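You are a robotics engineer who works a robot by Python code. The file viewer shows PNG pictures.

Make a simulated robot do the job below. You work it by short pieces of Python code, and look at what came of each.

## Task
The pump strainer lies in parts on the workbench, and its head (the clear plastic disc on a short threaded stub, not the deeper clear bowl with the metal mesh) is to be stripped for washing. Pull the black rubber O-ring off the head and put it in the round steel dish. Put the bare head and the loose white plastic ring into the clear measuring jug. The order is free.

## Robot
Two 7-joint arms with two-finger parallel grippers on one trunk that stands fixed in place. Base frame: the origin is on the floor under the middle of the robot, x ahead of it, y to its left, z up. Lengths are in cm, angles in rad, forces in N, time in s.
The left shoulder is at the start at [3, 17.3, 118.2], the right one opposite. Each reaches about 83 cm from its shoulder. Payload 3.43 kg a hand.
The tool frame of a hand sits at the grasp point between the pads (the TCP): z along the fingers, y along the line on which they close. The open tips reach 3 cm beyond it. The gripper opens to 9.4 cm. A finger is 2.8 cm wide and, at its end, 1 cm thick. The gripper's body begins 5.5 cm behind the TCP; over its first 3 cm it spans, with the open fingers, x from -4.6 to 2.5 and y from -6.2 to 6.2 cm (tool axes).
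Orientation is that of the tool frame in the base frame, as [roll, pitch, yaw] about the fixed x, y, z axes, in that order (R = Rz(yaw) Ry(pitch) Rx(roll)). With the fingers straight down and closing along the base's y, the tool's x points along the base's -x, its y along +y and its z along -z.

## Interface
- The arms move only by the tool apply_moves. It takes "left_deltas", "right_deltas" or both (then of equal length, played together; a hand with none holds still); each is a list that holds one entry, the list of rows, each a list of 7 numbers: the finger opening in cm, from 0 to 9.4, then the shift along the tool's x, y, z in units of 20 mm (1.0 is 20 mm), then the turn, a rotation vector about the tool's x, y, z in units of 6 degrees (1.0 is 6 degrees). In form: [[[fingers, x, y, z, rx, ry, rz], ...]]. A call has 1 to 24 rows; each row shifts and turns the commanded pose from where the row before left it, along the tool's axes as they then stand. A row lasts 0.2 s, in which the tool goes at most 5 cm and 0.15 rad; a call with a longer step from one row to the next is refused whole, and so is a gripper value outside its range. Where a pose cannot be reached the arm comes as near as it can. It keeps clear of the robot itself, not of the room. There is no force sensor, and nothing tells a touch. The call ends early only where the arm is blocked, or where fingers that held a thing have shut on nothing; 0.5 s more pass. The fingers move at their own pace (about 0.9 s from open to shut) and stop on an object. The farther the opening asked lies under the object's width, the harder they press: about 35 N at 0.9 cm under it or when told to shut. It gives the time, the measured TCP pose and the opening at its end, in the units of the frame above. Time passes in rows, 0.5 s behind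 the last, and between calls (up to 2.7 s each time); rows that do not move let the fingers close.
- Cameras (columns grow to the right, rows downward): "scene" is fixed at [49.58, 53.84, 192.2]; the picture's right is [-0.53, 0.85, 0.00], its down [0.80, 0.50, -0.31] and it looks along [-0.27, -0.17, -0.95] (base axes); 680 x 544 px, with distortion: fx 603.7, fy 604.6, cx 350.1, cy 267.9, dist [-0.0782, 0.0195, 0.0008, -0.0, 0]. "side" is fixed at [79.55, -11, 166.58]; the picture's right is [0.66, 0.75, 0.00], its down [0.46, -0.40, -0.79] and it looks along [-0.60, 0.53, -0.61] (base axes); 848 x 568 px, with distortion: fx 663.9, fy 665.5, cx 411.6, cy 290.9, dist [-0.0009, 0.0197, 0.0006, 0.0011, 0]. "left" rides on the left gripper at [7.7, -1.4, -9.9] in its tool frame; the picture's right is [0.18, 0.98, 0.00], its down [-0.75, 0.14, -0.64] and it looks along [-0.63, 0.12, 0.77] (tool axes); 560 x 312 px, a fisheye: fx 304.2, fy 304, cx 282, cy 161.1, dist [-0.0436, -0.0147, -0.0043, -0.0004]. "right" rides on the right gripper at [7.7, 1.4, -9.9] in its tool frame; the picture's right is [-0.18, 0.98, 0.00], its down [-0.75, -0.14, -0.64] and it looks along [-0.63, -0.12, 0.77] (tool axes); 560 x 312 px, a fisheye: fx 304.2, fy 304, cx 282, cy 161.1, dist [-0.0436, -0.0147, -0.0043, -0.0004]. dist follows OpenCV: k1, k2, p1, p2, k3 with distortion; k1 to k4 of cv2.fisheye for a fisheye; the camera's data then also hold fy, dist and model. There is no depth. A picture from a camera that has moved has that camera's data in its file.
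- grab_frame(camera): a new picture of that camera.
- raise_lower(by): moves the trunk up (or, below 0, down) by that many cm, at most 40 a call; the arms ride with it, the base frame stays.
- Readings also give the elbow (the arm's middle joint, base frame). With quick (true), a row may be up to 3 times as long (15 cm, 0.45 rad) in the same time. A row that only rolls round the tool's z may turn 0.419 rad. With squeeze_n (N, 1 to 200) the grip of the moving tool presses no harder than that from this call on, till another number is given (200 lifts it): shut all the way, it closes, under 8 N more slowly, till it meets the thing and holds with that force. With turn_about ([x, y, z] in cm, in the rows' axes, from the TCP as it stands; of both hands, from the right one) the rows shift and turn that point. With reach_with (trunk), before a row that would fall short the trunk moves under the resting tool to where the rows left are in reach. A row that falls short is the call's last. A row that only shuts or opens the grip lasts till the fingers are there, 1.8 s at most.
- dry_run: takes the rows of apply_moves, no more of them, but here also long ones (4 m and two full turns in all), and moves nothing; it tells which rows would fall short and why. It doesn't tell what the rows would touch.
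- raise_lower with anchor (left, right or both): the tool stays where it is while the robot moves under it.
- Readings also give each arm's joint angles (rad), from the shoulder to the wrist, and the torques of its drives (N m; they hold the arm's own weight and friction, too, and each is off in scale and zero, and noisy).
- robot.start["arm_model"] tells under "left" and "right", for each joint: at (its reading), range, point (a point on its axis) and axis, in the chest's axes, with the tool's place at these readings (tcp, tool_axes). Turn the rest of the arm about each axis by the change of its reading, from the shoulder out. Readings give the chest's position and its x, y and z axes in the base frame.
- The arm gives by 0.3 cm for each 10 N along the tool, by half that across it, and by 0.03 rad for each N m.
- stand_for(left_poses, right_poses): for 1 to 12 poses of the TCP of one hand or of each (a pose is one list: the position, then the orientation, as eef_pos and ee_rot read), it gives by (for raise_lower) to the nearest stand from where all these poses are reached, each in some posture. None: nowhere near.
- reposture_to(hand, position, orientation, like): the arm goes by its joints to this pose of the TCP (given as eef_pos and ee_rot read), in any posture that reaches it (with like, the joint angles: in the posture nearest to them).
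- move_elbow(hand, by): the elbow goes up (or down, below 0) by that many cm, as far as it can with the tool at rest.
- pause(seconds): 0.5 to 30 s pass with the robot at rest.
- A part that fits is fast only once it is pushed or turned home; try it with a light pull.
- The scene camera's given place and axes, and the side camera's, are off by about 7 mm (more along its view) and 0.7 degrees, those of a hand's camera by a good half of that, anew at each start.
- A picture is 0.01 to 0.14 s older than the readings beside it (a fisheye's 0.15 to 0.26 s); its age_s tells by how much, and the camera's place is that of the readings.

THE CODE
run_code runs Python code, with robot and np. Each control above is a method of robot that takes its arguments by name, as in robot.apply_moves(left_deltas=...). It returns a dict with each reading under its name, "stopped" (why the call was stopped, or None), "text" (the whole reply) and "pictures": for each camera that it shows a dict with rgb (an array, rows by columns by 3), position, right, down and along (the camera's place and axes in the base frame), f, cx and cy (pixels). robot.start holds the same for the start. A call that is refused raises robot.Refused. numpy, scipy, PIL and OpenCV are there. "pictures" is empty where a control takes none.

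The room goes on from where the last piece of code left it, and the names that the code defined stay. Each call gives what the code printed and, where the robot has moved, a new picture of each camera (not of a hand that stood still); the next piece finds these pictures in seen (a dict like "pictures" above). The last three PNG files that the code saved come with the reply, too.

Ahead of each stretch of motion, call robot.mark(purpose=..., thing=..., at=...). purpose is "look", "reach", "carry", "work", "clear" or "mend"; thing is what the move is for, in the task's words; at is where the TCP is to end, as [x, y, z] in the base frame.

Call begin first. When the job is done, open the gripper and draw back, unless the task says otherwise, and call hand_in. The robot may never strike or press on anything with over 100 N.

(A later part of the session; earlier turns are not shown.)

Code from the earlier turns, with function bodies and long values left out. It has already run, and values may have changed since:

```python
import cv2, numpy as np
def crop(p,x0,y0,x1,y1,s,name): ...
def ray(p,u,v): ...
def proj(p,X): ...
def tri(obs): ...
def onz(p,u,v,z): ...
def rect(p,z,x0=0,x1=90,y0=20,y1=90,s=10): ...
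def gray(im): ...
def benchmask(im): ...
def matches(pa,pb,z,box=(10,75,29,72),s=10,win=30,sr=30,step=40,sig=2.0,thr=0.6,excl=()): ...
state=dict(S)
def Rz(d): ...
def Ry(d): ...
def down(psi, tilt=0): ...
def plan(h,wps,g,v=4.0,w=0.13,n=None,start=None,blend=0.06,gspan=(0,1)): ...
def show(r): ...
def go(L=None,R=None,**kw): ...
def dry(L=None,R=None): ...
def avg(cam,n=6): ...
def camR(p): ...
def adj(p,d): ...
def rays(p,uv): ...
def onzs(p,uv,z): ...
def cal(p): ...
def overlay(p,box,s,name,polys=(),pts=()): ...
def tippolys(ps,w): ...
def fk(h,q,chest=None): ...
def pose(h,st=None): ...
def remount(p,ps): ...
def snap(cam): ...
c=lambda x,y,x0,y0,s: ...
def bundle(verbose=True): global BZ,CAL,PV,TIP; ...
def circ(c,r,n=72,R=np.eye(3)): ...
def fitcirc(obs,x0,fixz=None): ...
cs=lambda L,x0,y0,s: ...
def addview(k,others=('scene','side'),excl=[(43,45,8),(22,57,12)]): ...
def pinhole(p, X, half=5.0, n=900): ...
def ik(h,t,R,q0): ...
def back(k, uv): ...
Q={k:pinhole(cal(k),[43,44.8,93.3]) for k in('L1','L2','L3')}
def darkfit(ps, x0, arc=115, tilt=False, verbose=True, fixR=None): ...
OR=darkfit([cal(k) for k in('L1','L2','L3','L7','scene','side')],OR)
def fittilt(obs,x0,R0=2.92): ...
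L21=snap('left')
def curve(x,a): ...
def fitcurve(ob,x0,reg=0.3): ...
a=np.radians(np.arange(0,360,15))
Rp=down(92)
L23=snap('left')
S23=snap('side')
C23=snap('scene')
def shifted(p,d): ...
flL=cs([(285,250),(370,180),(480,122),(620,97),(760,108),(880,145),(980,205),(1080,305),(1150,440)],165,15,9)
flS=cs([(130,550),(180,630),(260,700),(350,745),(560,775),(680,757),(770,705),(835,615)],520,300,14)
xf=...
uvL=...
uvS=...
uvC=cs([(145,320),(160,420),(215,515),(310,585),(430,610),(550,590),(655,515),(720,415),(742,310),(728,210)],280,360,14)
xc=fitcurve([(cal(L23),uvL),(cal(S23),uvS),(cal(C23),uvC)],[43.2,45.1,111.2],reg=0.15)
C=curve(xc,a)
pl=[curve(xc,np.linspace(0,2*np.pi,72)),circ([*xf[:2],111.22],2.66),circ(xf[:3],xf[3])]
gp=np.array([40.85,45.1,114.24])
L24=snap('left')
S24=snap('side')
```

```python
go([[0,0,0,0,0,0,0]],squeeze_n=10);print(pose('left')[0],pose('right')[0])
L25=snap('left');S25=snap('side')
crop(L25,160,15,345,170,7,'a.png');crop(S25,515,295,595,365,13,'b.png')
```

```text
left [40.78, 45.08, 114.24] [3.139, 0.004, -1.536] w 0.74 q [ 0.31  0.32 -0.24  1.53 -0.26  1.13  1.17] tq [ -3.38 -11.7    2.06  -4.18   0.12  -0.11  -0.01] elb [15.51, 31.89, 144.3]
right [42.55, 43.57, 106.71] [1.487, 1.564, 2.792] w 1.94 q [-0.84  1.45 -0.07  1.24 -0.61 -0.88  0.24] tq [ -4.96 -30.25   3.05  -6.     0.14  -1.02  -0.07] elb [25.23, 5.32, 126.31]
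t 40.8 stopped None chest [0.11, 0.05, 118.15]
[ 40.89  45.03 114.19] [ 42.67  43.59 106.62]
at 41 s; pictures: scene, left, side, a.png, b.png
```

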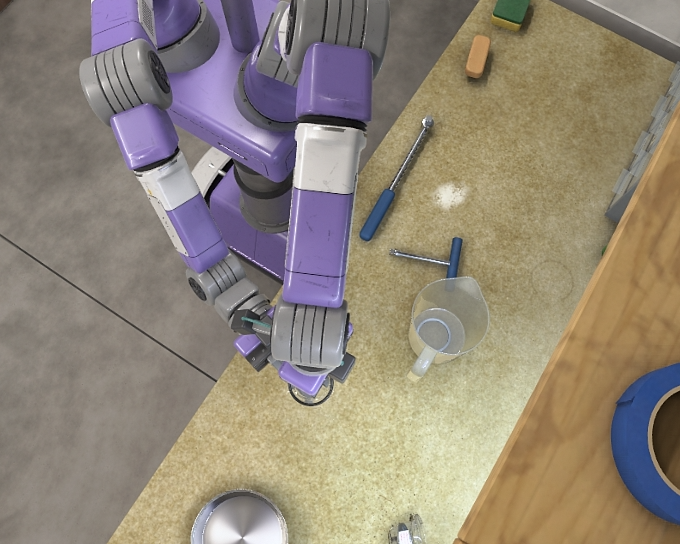

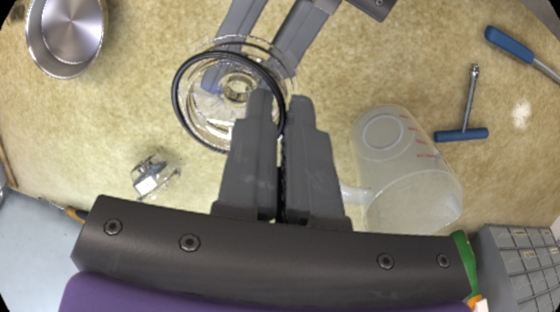

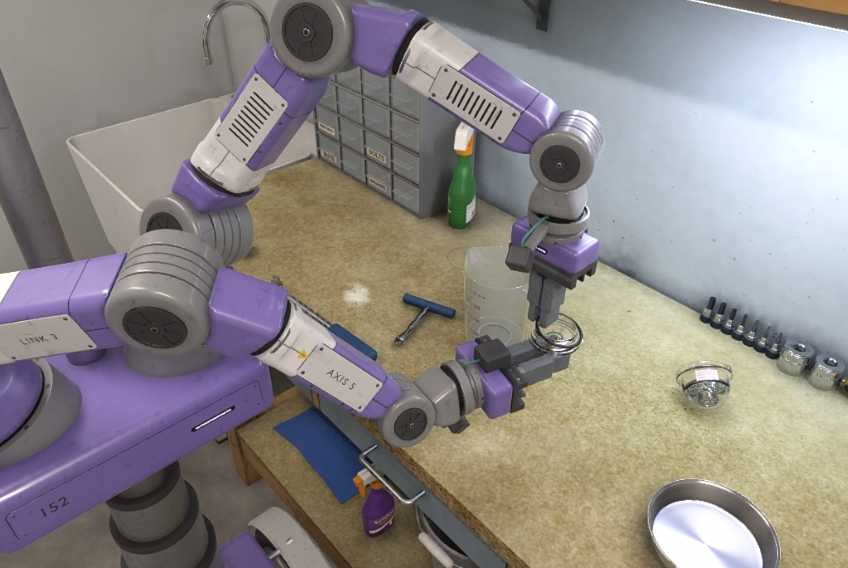

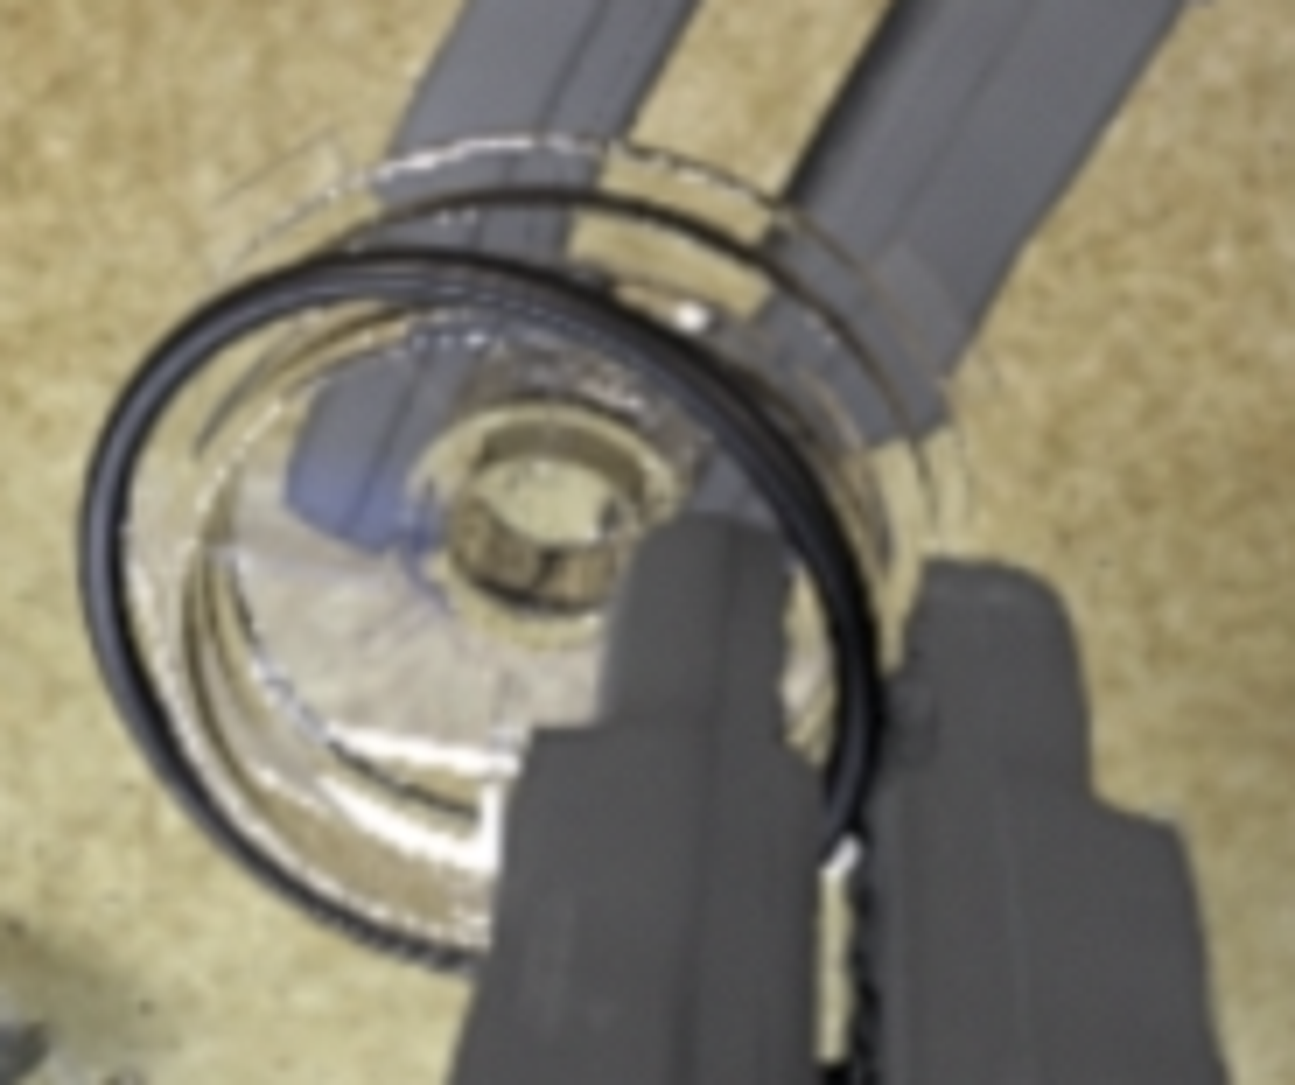

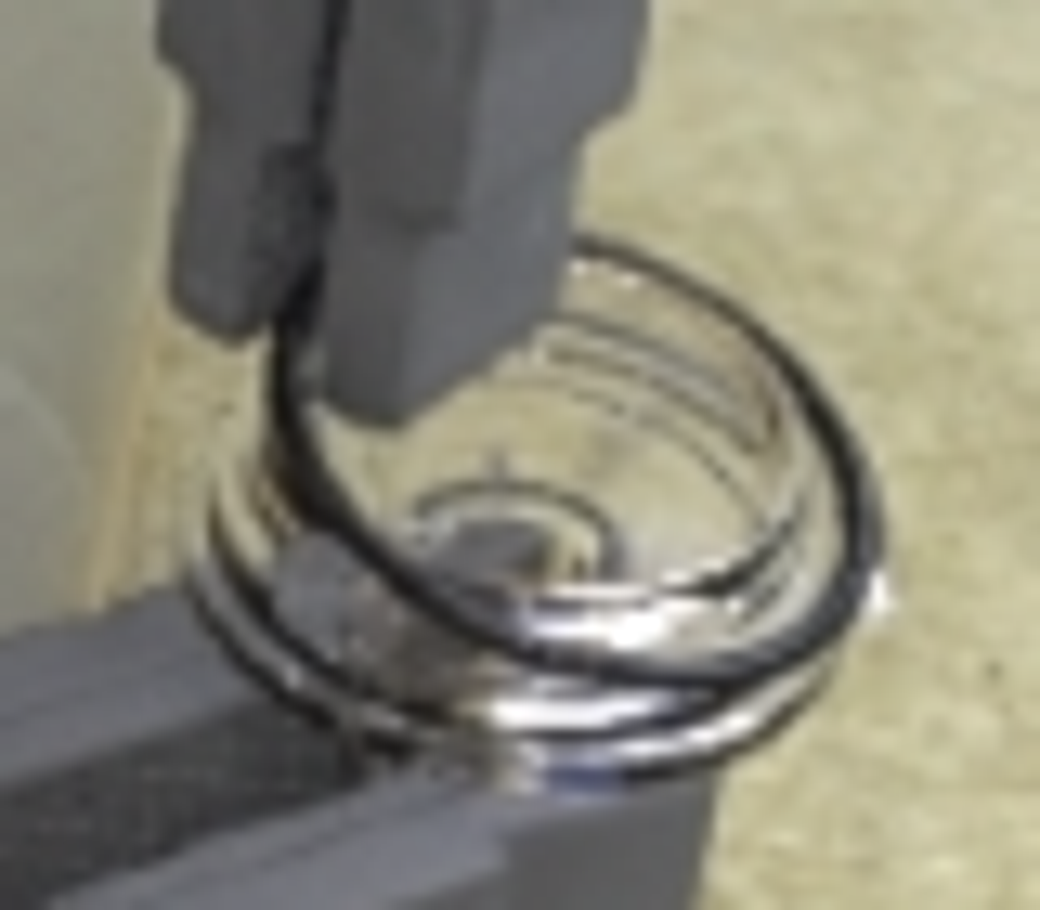

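```python
uvL=cs([(465,958),(380,937),(290,890),(205,815),(135,710),(103,590),(115,465),(170,365),(260,298),(370,270),(480,275),(590,308),(690,375),(775,470),(835,580),(860,700),(845,800)],160,15,7)
uvS=cs([(300,290),(290,350),(305,440),(345,520),(410,590),(490,640),(580,668),(680,682),(770,668),(835,620),(863,540),(845,450),(795,375),(730,310),(660,268),(590,243)],515,295,13)
flL=cs([(215,270),(270,222),(350,183),(450,152),(550,140),(650,155),(740,190),(850,275),(935,380)],160,15,7)
xf2=fitcirc([(cal(L25),flL),(cal(S25),cs([(190,575),(240,650),(320,720),(400,760),(570,787),(690,768),(770,725),(830,650)],515,295,13))],[43,45,109.4,3.3])
xc=fitcurve([(cal(L25),uvL),(cal(S25),uvS)],[43.6,45.1,111.2],reg=0.15)
C=curve(xc,a);t,R=L25['pose']
for ai,X in zip(a,C): print(round(np.degrees(ai)),X,'r',np.hypot(*(X[:2]-xf2[:2])).round(2),'tool',R.T@(X-t))
L26=snap('left');S26=snap('side')
pl=[curve(xc,np.linspace(0,2*np.pi,72)),circ([*xf2[:2],111.2],2.66),circ(xf2[:3],xf2[3])]
overlay(cal(L26),(160,15,345,170),7,'a.png',pl);overlay(cal(S26),(515,295,595,365),13,'b.png',pl)
```

```text
[ 43.13  44.93 109.51   3.17] rms 0.037
[ 43.5   45.08 111.23   2.85  -0.     0.01  -0.     0.02  -0.77  -0.15
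   0.01   0.05] 0.01943552221360716
0 [ 46.34  45.08 110.47] r 3.21 tool [ 0.14 -5.46  3.71]
15 [ 46.26  45.82 110.48] r 3.25 tool [-0.6  -5.41  3.7 ]
30 [ 45.98  46.52 110.53] r 3.27 tool [-1.3  -5.15  3.64]
45 [ 45.53  47.11 110.63] r 3.24 tool [-1.91 -4.72  3.55]
60 [ 44.93  47.56 110.75] r 3.18 tool [-2.38 -4.13  3.43]
75 [ 44.24  47.83 110.9 ] r 3.1 tool [-2.67 -3.45  3.29]
90 [ 43.5   47.91 111.07] r 3.0 tool [-2.78 -2.72  3.12]
105 [ 42.77  47.81 111.25] r 2.9 tool [-2.71 -1.98  2.94]
120 [ 42.08  47.54 111.44] r 2.81 tool [-2.46 -1.29  2.75]
135 [ 41.49  47.1  111.62] r 2.71 tool [-2.03 -0.68  2.57]
150 [ 41.03  46.51 111.78] r 2.63 tool [-1.46 -0.2   2.41]
165 [ 40.74  45.82 111.92] r 2.55 tool [-0.79  0.11  2.27]
180 [ 40.65  45.08 112.01] r 2.48 tool [-0.05  0.23  2.18]
195 [ 40.76  44.35 112.05] r 2.44 tool [0.69 0.15 2.14]
210 [ 41.04  43.66 112.02] r 2.44 tool [ 1.38 -0.12  2.16]
225 [ 41.49  43.07 111.93] r 2.48 tool [ 1.98 -0.55  2.24]
240 [ 42.08  42.61 111.79] r 2.55 tool [ 2.46 -1.11  2.39]
255 [ 42.76  42.32 111.6 ] r 2.64 tool [ 2.78 -1.79  2.58]
270 [ 43.5   42.22 111.38] r 2.74 tool [ 2.91 -2.52  2.8 ]
285 [ 44.24  42.32 111.15] r 2.84 tool [ 2.83 -3.27  3.02]
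300 [ 44.92  42.62 110.93] r 2.93 tool [ 2.56 -3.96  3.24]
315 [ 45.5   43.08 110.74] r 3.01 tool [ 2.11 -4.55  3.43]
330 [ 45.94  43.67 110.6 ] r 3.09 tool [ 1.54 -5.02  3.57]
345 [ 46.23  44.35 110.51] r 3.16 tool [ 0.87 -5.33  3.66]
at 41 s; pictures: a.png, b.png
```

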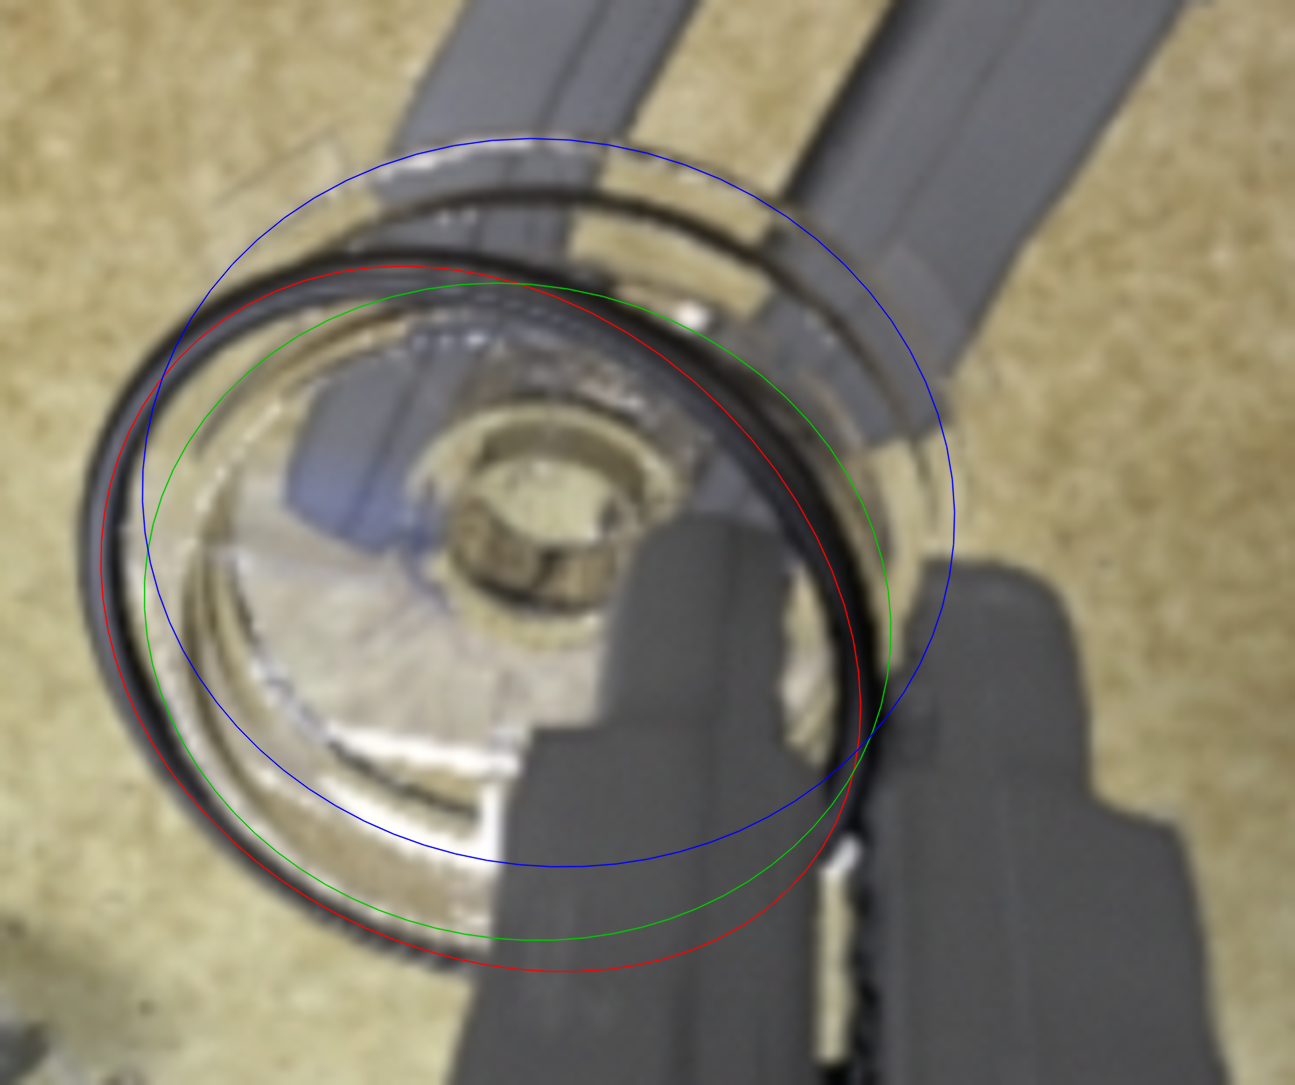

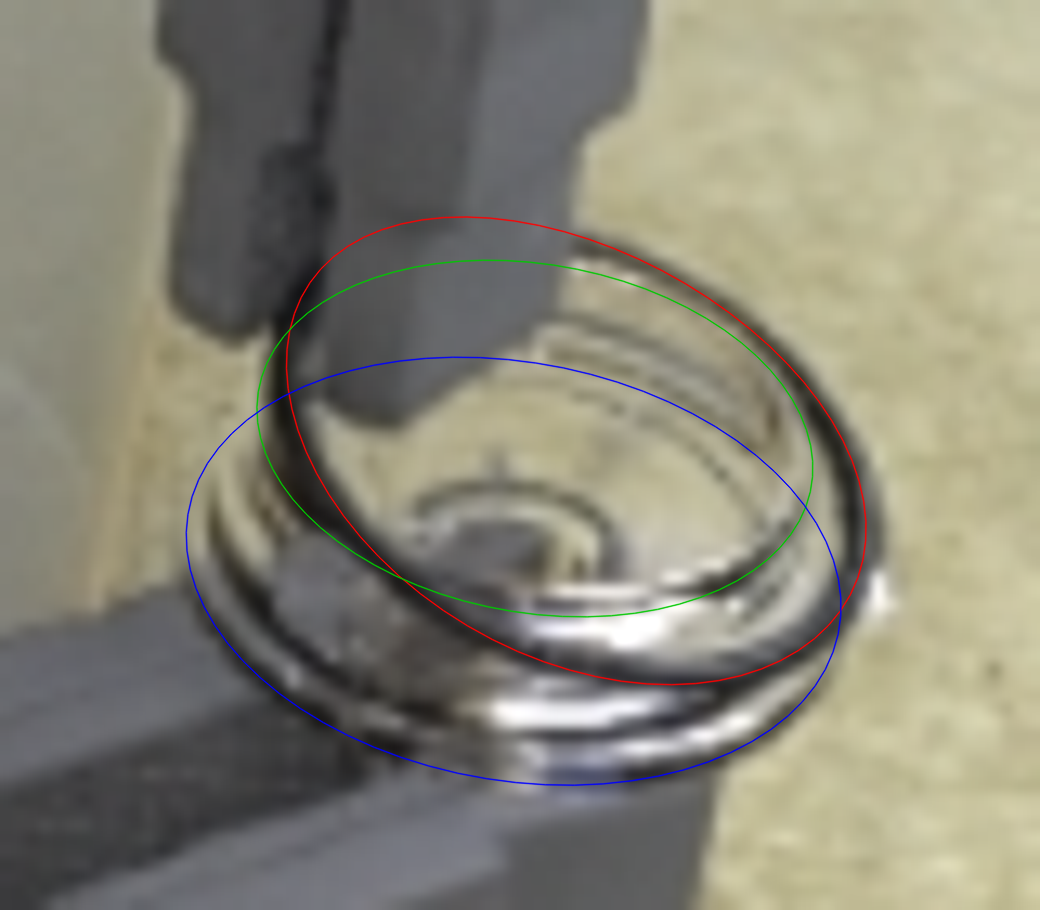

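```python
robot.mark(purpose='mend',thing='black rubber O-ring',at=[41.1,45.03,114.47])
go([[1.25,0,0,0,0,0,0],[1.25,0,-0.04,-0.175,0,0,0],[1.25,0,-0.06,0,0,0,0],[0,0,0,0,0,0,0]],squeeze_n=10);print(pose('left')[0],pose('right')[0])
L27=snap('left');S27=snap('side')
crop(L27,150,15,345,175,7,'a.png');crop(S27,515,295,595,365,13,'b.png')
```

```text
left [40.92, 45.1, 114.58] [3.136, 0.005, -1.535] w 0.68 q [ 0.31  0.32 -0.24  1.51 -0.26  1.15  1.17] tq [ -3.85 -11.13   2.75  -4.8    0.27  -0.24  -0.02] elb [15.46, 32.04, 144.32]
right [42.7, 43.61, 106.7] [1.475, 1.564, 2.775] w 1.94 q [-0.84  1.45 -0.07  1.23 -0.61 -0.88  0.24] tq [ -5.99 -29.2    4.07  -5.62  -0.34  -1.04  -0.1 ] elb [24.78, 5.07, 126.52]
t 42.5 stopped None chest [0.11, 0.05, 118.15]
[ 40.99  45.12 114.57] [ 42.74  43.61 106.71]
at 43 s; pictures: scene, left, side, a.png, b.png
```

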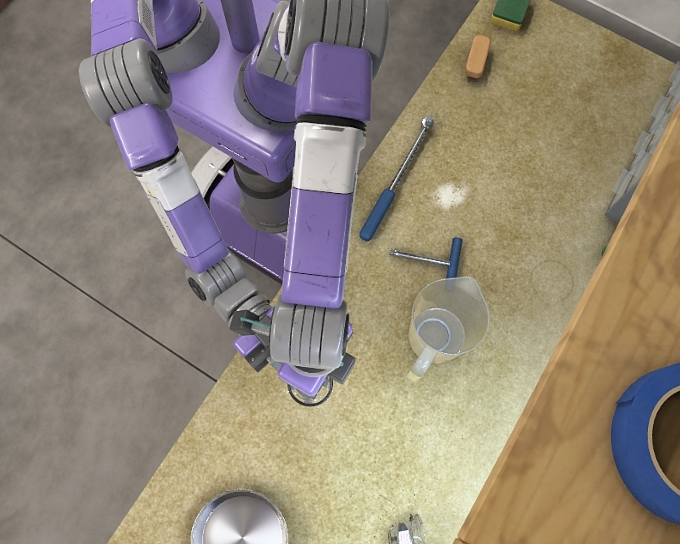

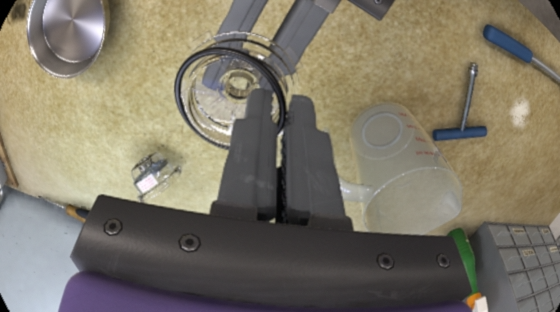

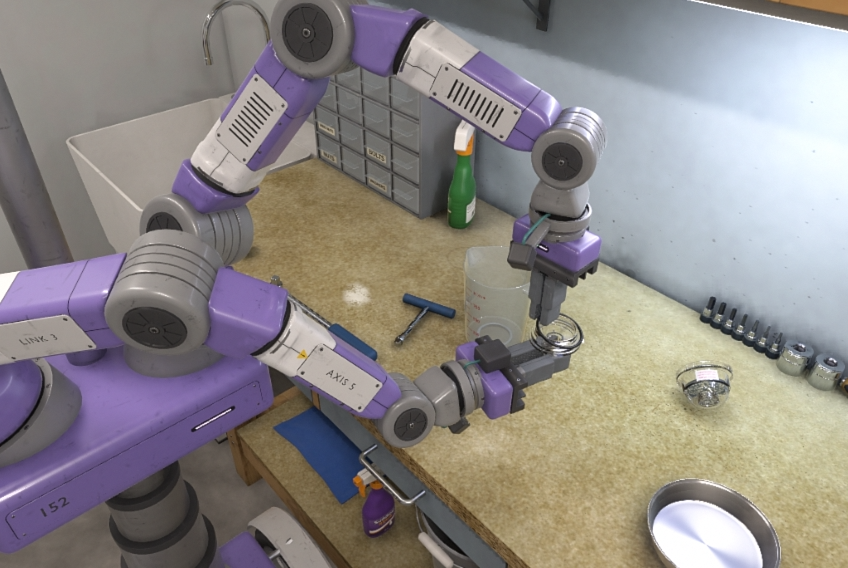

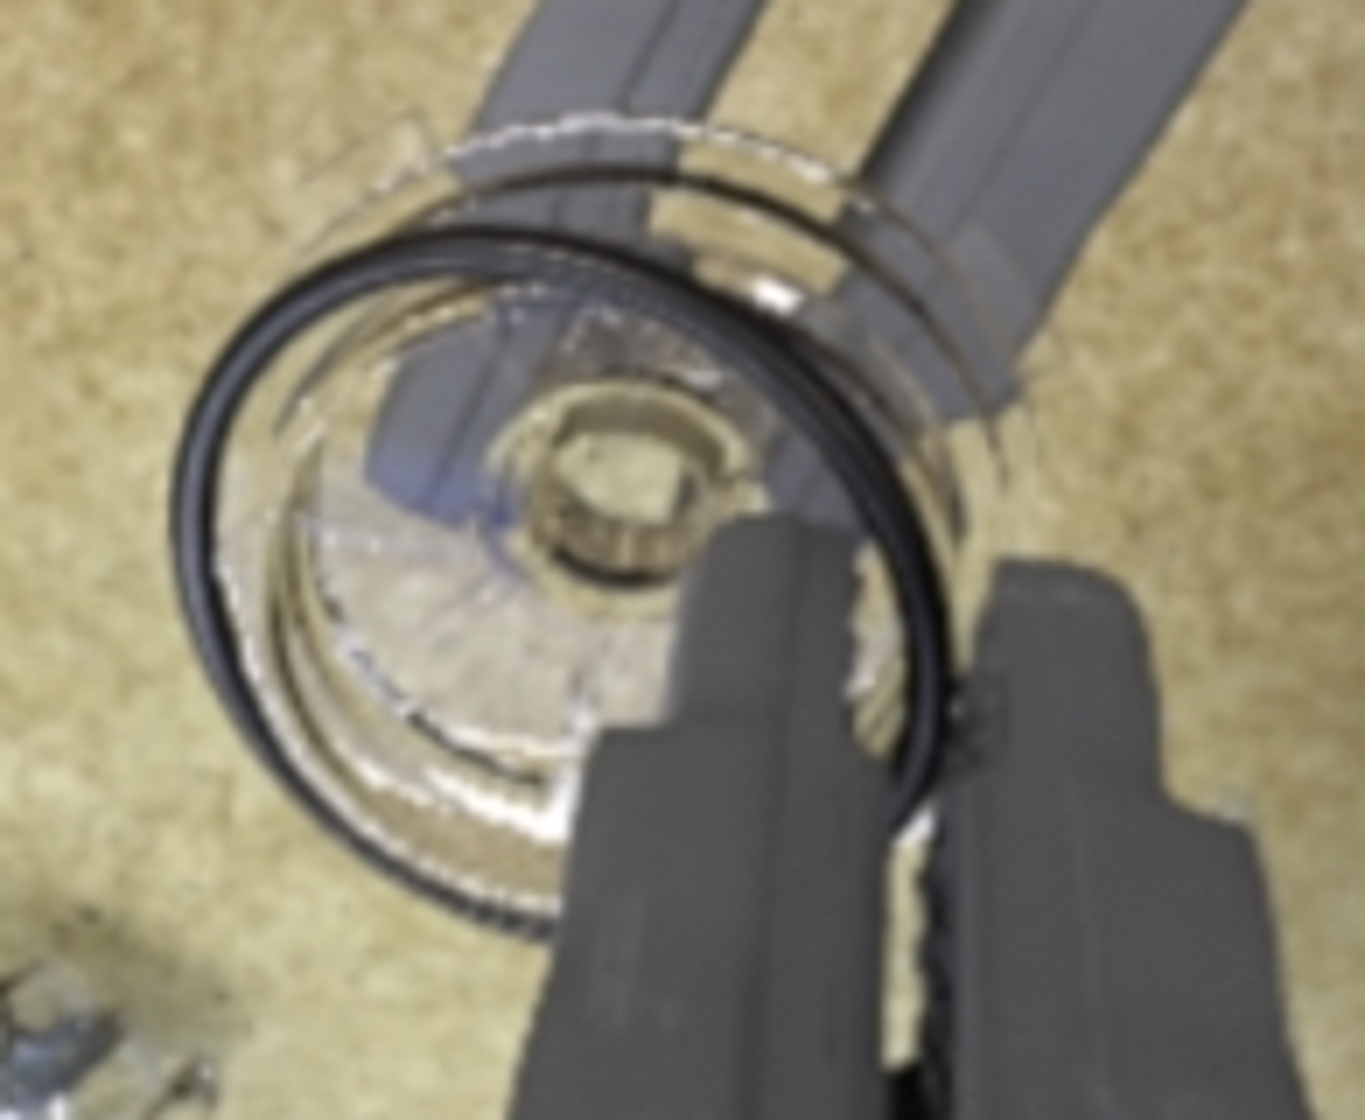

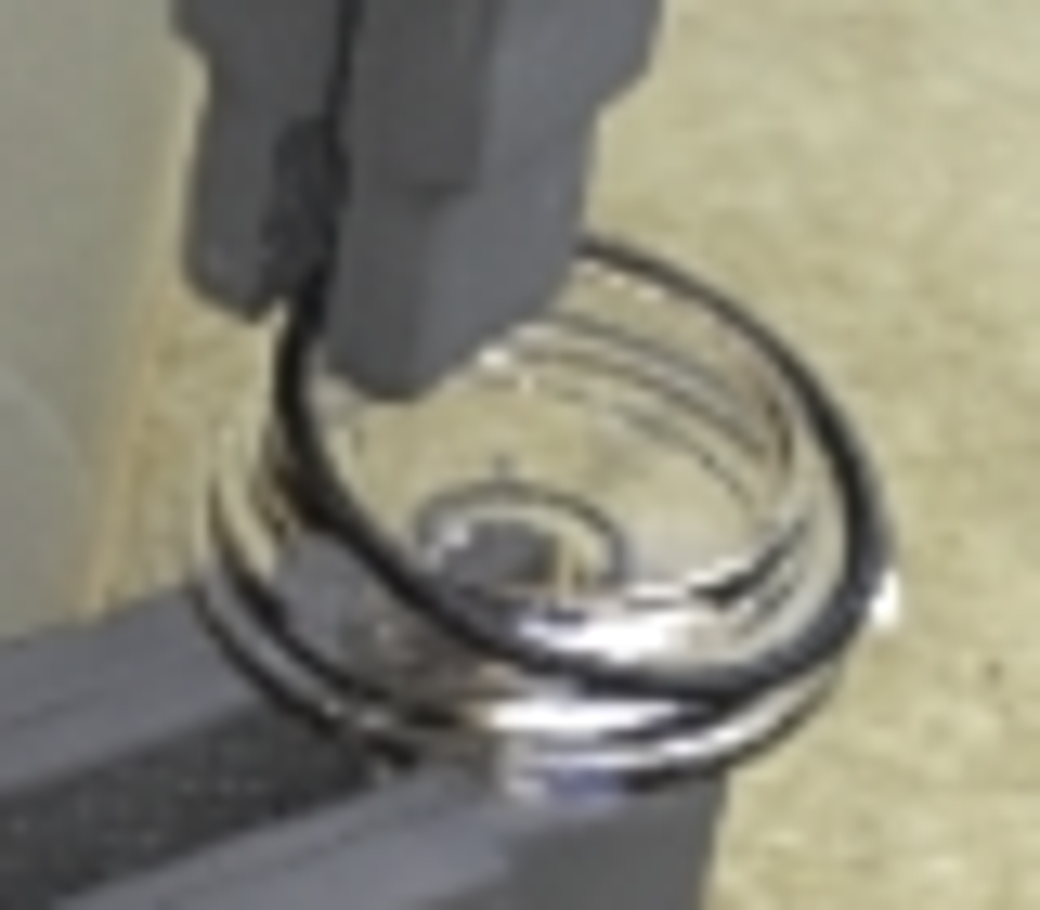

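```python
robot.mark(purpose='work',thing='black rubber O-ring',at=[40.8,45.1,118])
go([[0,0,0.07,-0.08,0,0,0],[0,0,0.07,-0.12,0,0,0]]);print(pose('left')[0],pose('right')[0])
L28=snap('left');S28=snap('side')
crop(L28,150,15,345,175,7,'a.png');crop(S28,515,295,595,365,13,'b.png')
```

```text
left [40.82, 44.95, 114.99] [3.136, 0.003, -1.533] w 0.67 q [ 0.3   0.31 -0.24  1.52 -0.26  1.16  1.17] tq [ -3.35 -12.44   2.52  -4.39   0.17   0.07  -0.09] elb [15.54, 31.92, 144.26]
right [42.51, 43.55, 106.76] [0.974, 1.564, 2.278] w 1.94 q [-0.84  1.45 -0.07  1.24 -0.61 -0.88  0.24] tq [ -5.21 -28.78   3.11  -5.44   0.21  -0.71  -0.07] elb [24.96, 5.04, 126.83]
t 43.2 stopped None chest [0.11, 0.05, 118.15]
[ 40.88  45.   114.96] [ 42.66  43.59 106.66]
at 43 s; pictures: scene, right, left, side, a.png, b.png
```

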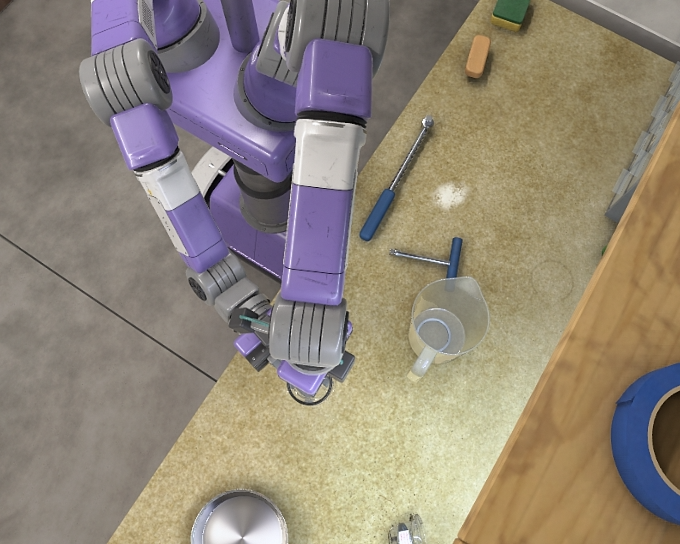

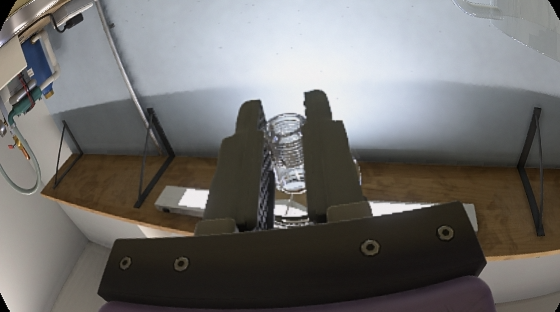

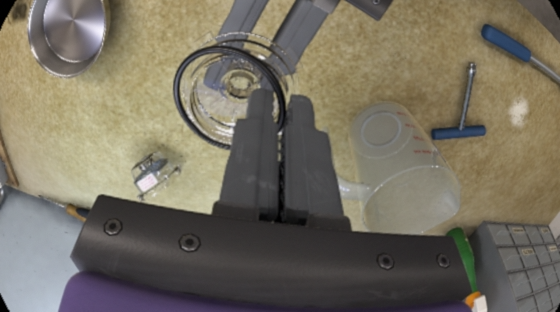

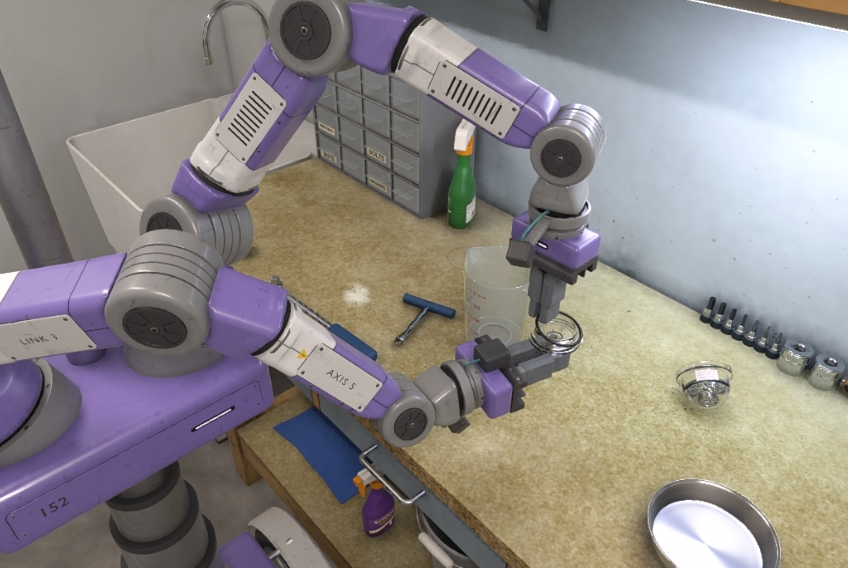

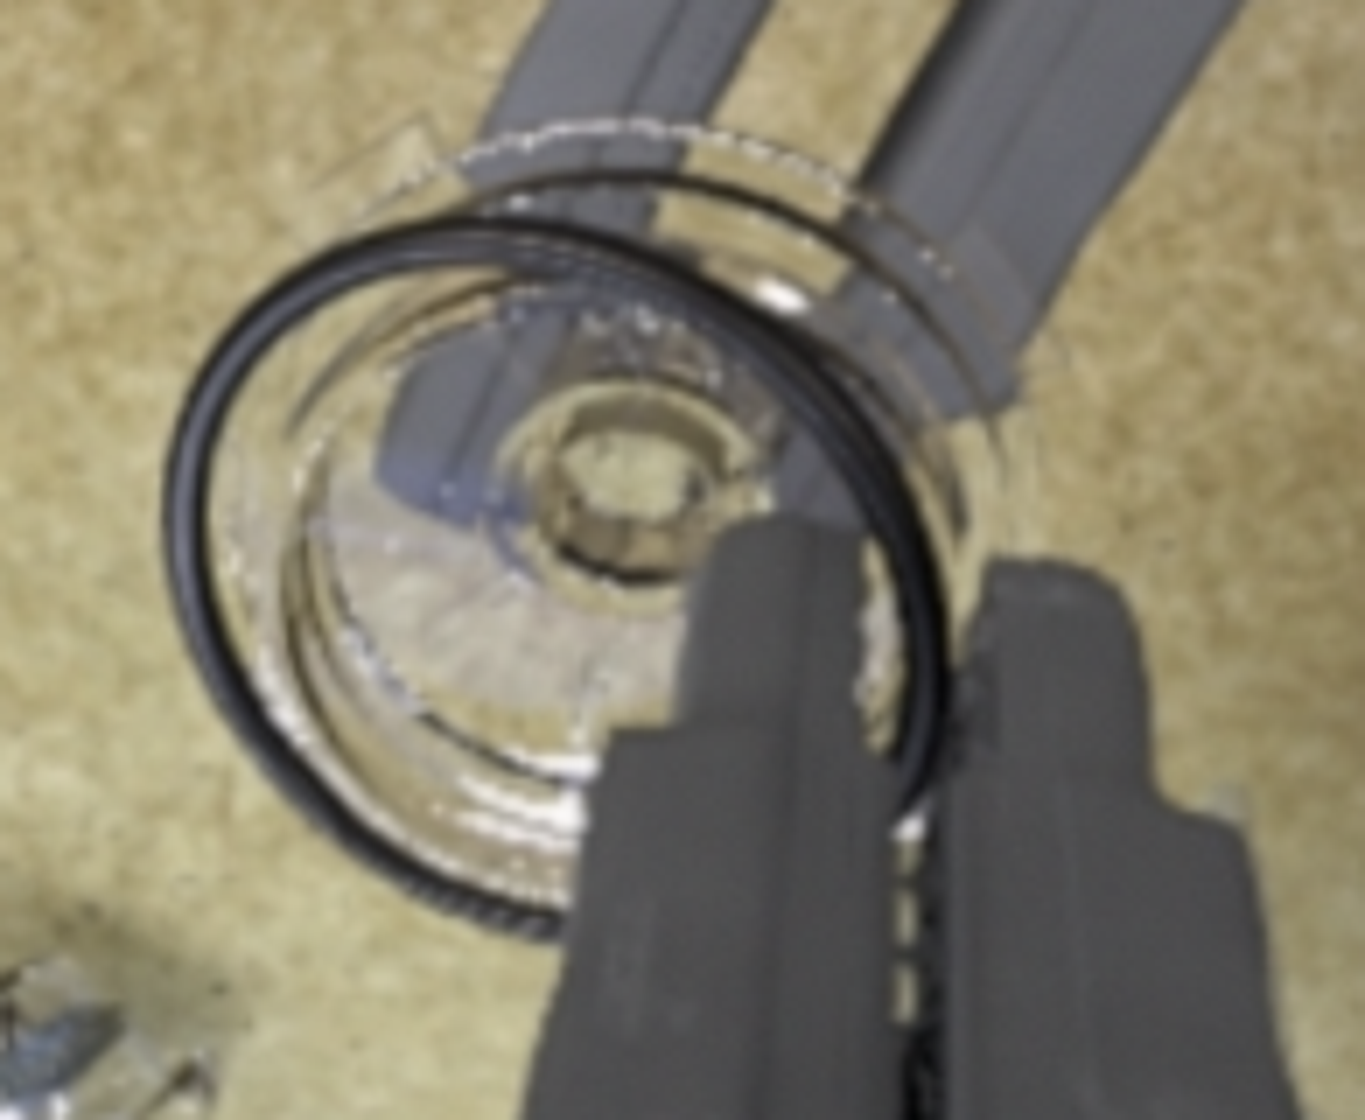

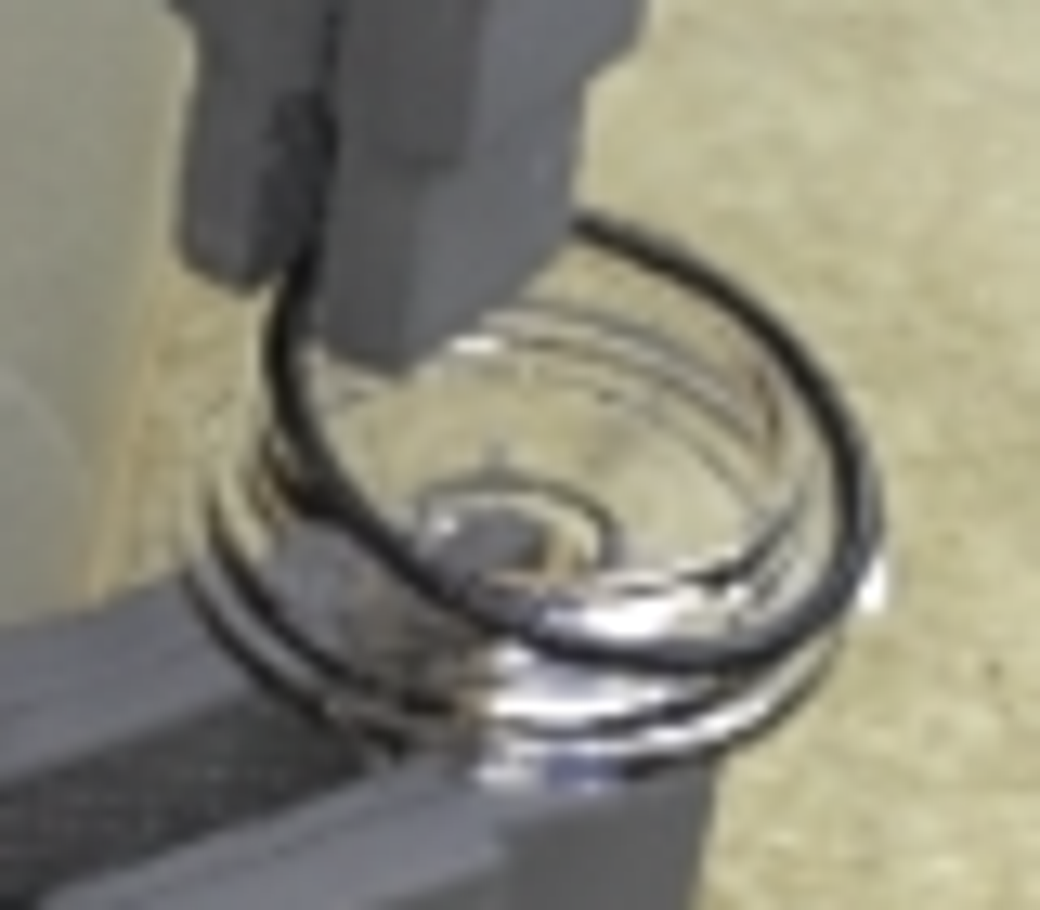

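```python
go([[0,0,0.02,-0.1,0,0,0],[0,0,0.03,-0.15,0,0,0],[0,0,0.02,-0.1,0,0,0]]);print(pose('left')[0],pose('right')[0])
L29=snap('left');S29=snap('side')
crop(L29,150,15,345,175,7,'a.png');crop(S29,515,285,595,365,13,'b.png')
```

```text
left [40.73, 45.08, 115.58] [3.138, 0.001, -1.535] w 0.67 q [ 0.3   0.3  -0.24  1.51 -0.26  1.18  1.17] tq [ -3.12 -12.1    1.9   -4.4   -0.02   0.04   0.02] elb [14.88, 31.76, 144.42]
right [42.51, 43.58, 106.71] [1.525, 1.568, 2.831] w 1.94 q [-0.84  1.45 -0.07  1.23 -0.61 -0.88  0.24] tq [ -3.82 -30.3    2.26  -5.98   0.51  -0.92  -0.05] elb [24.96, 5.04, 126.83]
t 44.1 stopped None chest [0.11, 0.05, 118.15]
[ 40.71  45.01 115.61] [ 42.57  43.7  106.72]
at 44 s; pictures: scene, right, left, side, a.png, b.png
```

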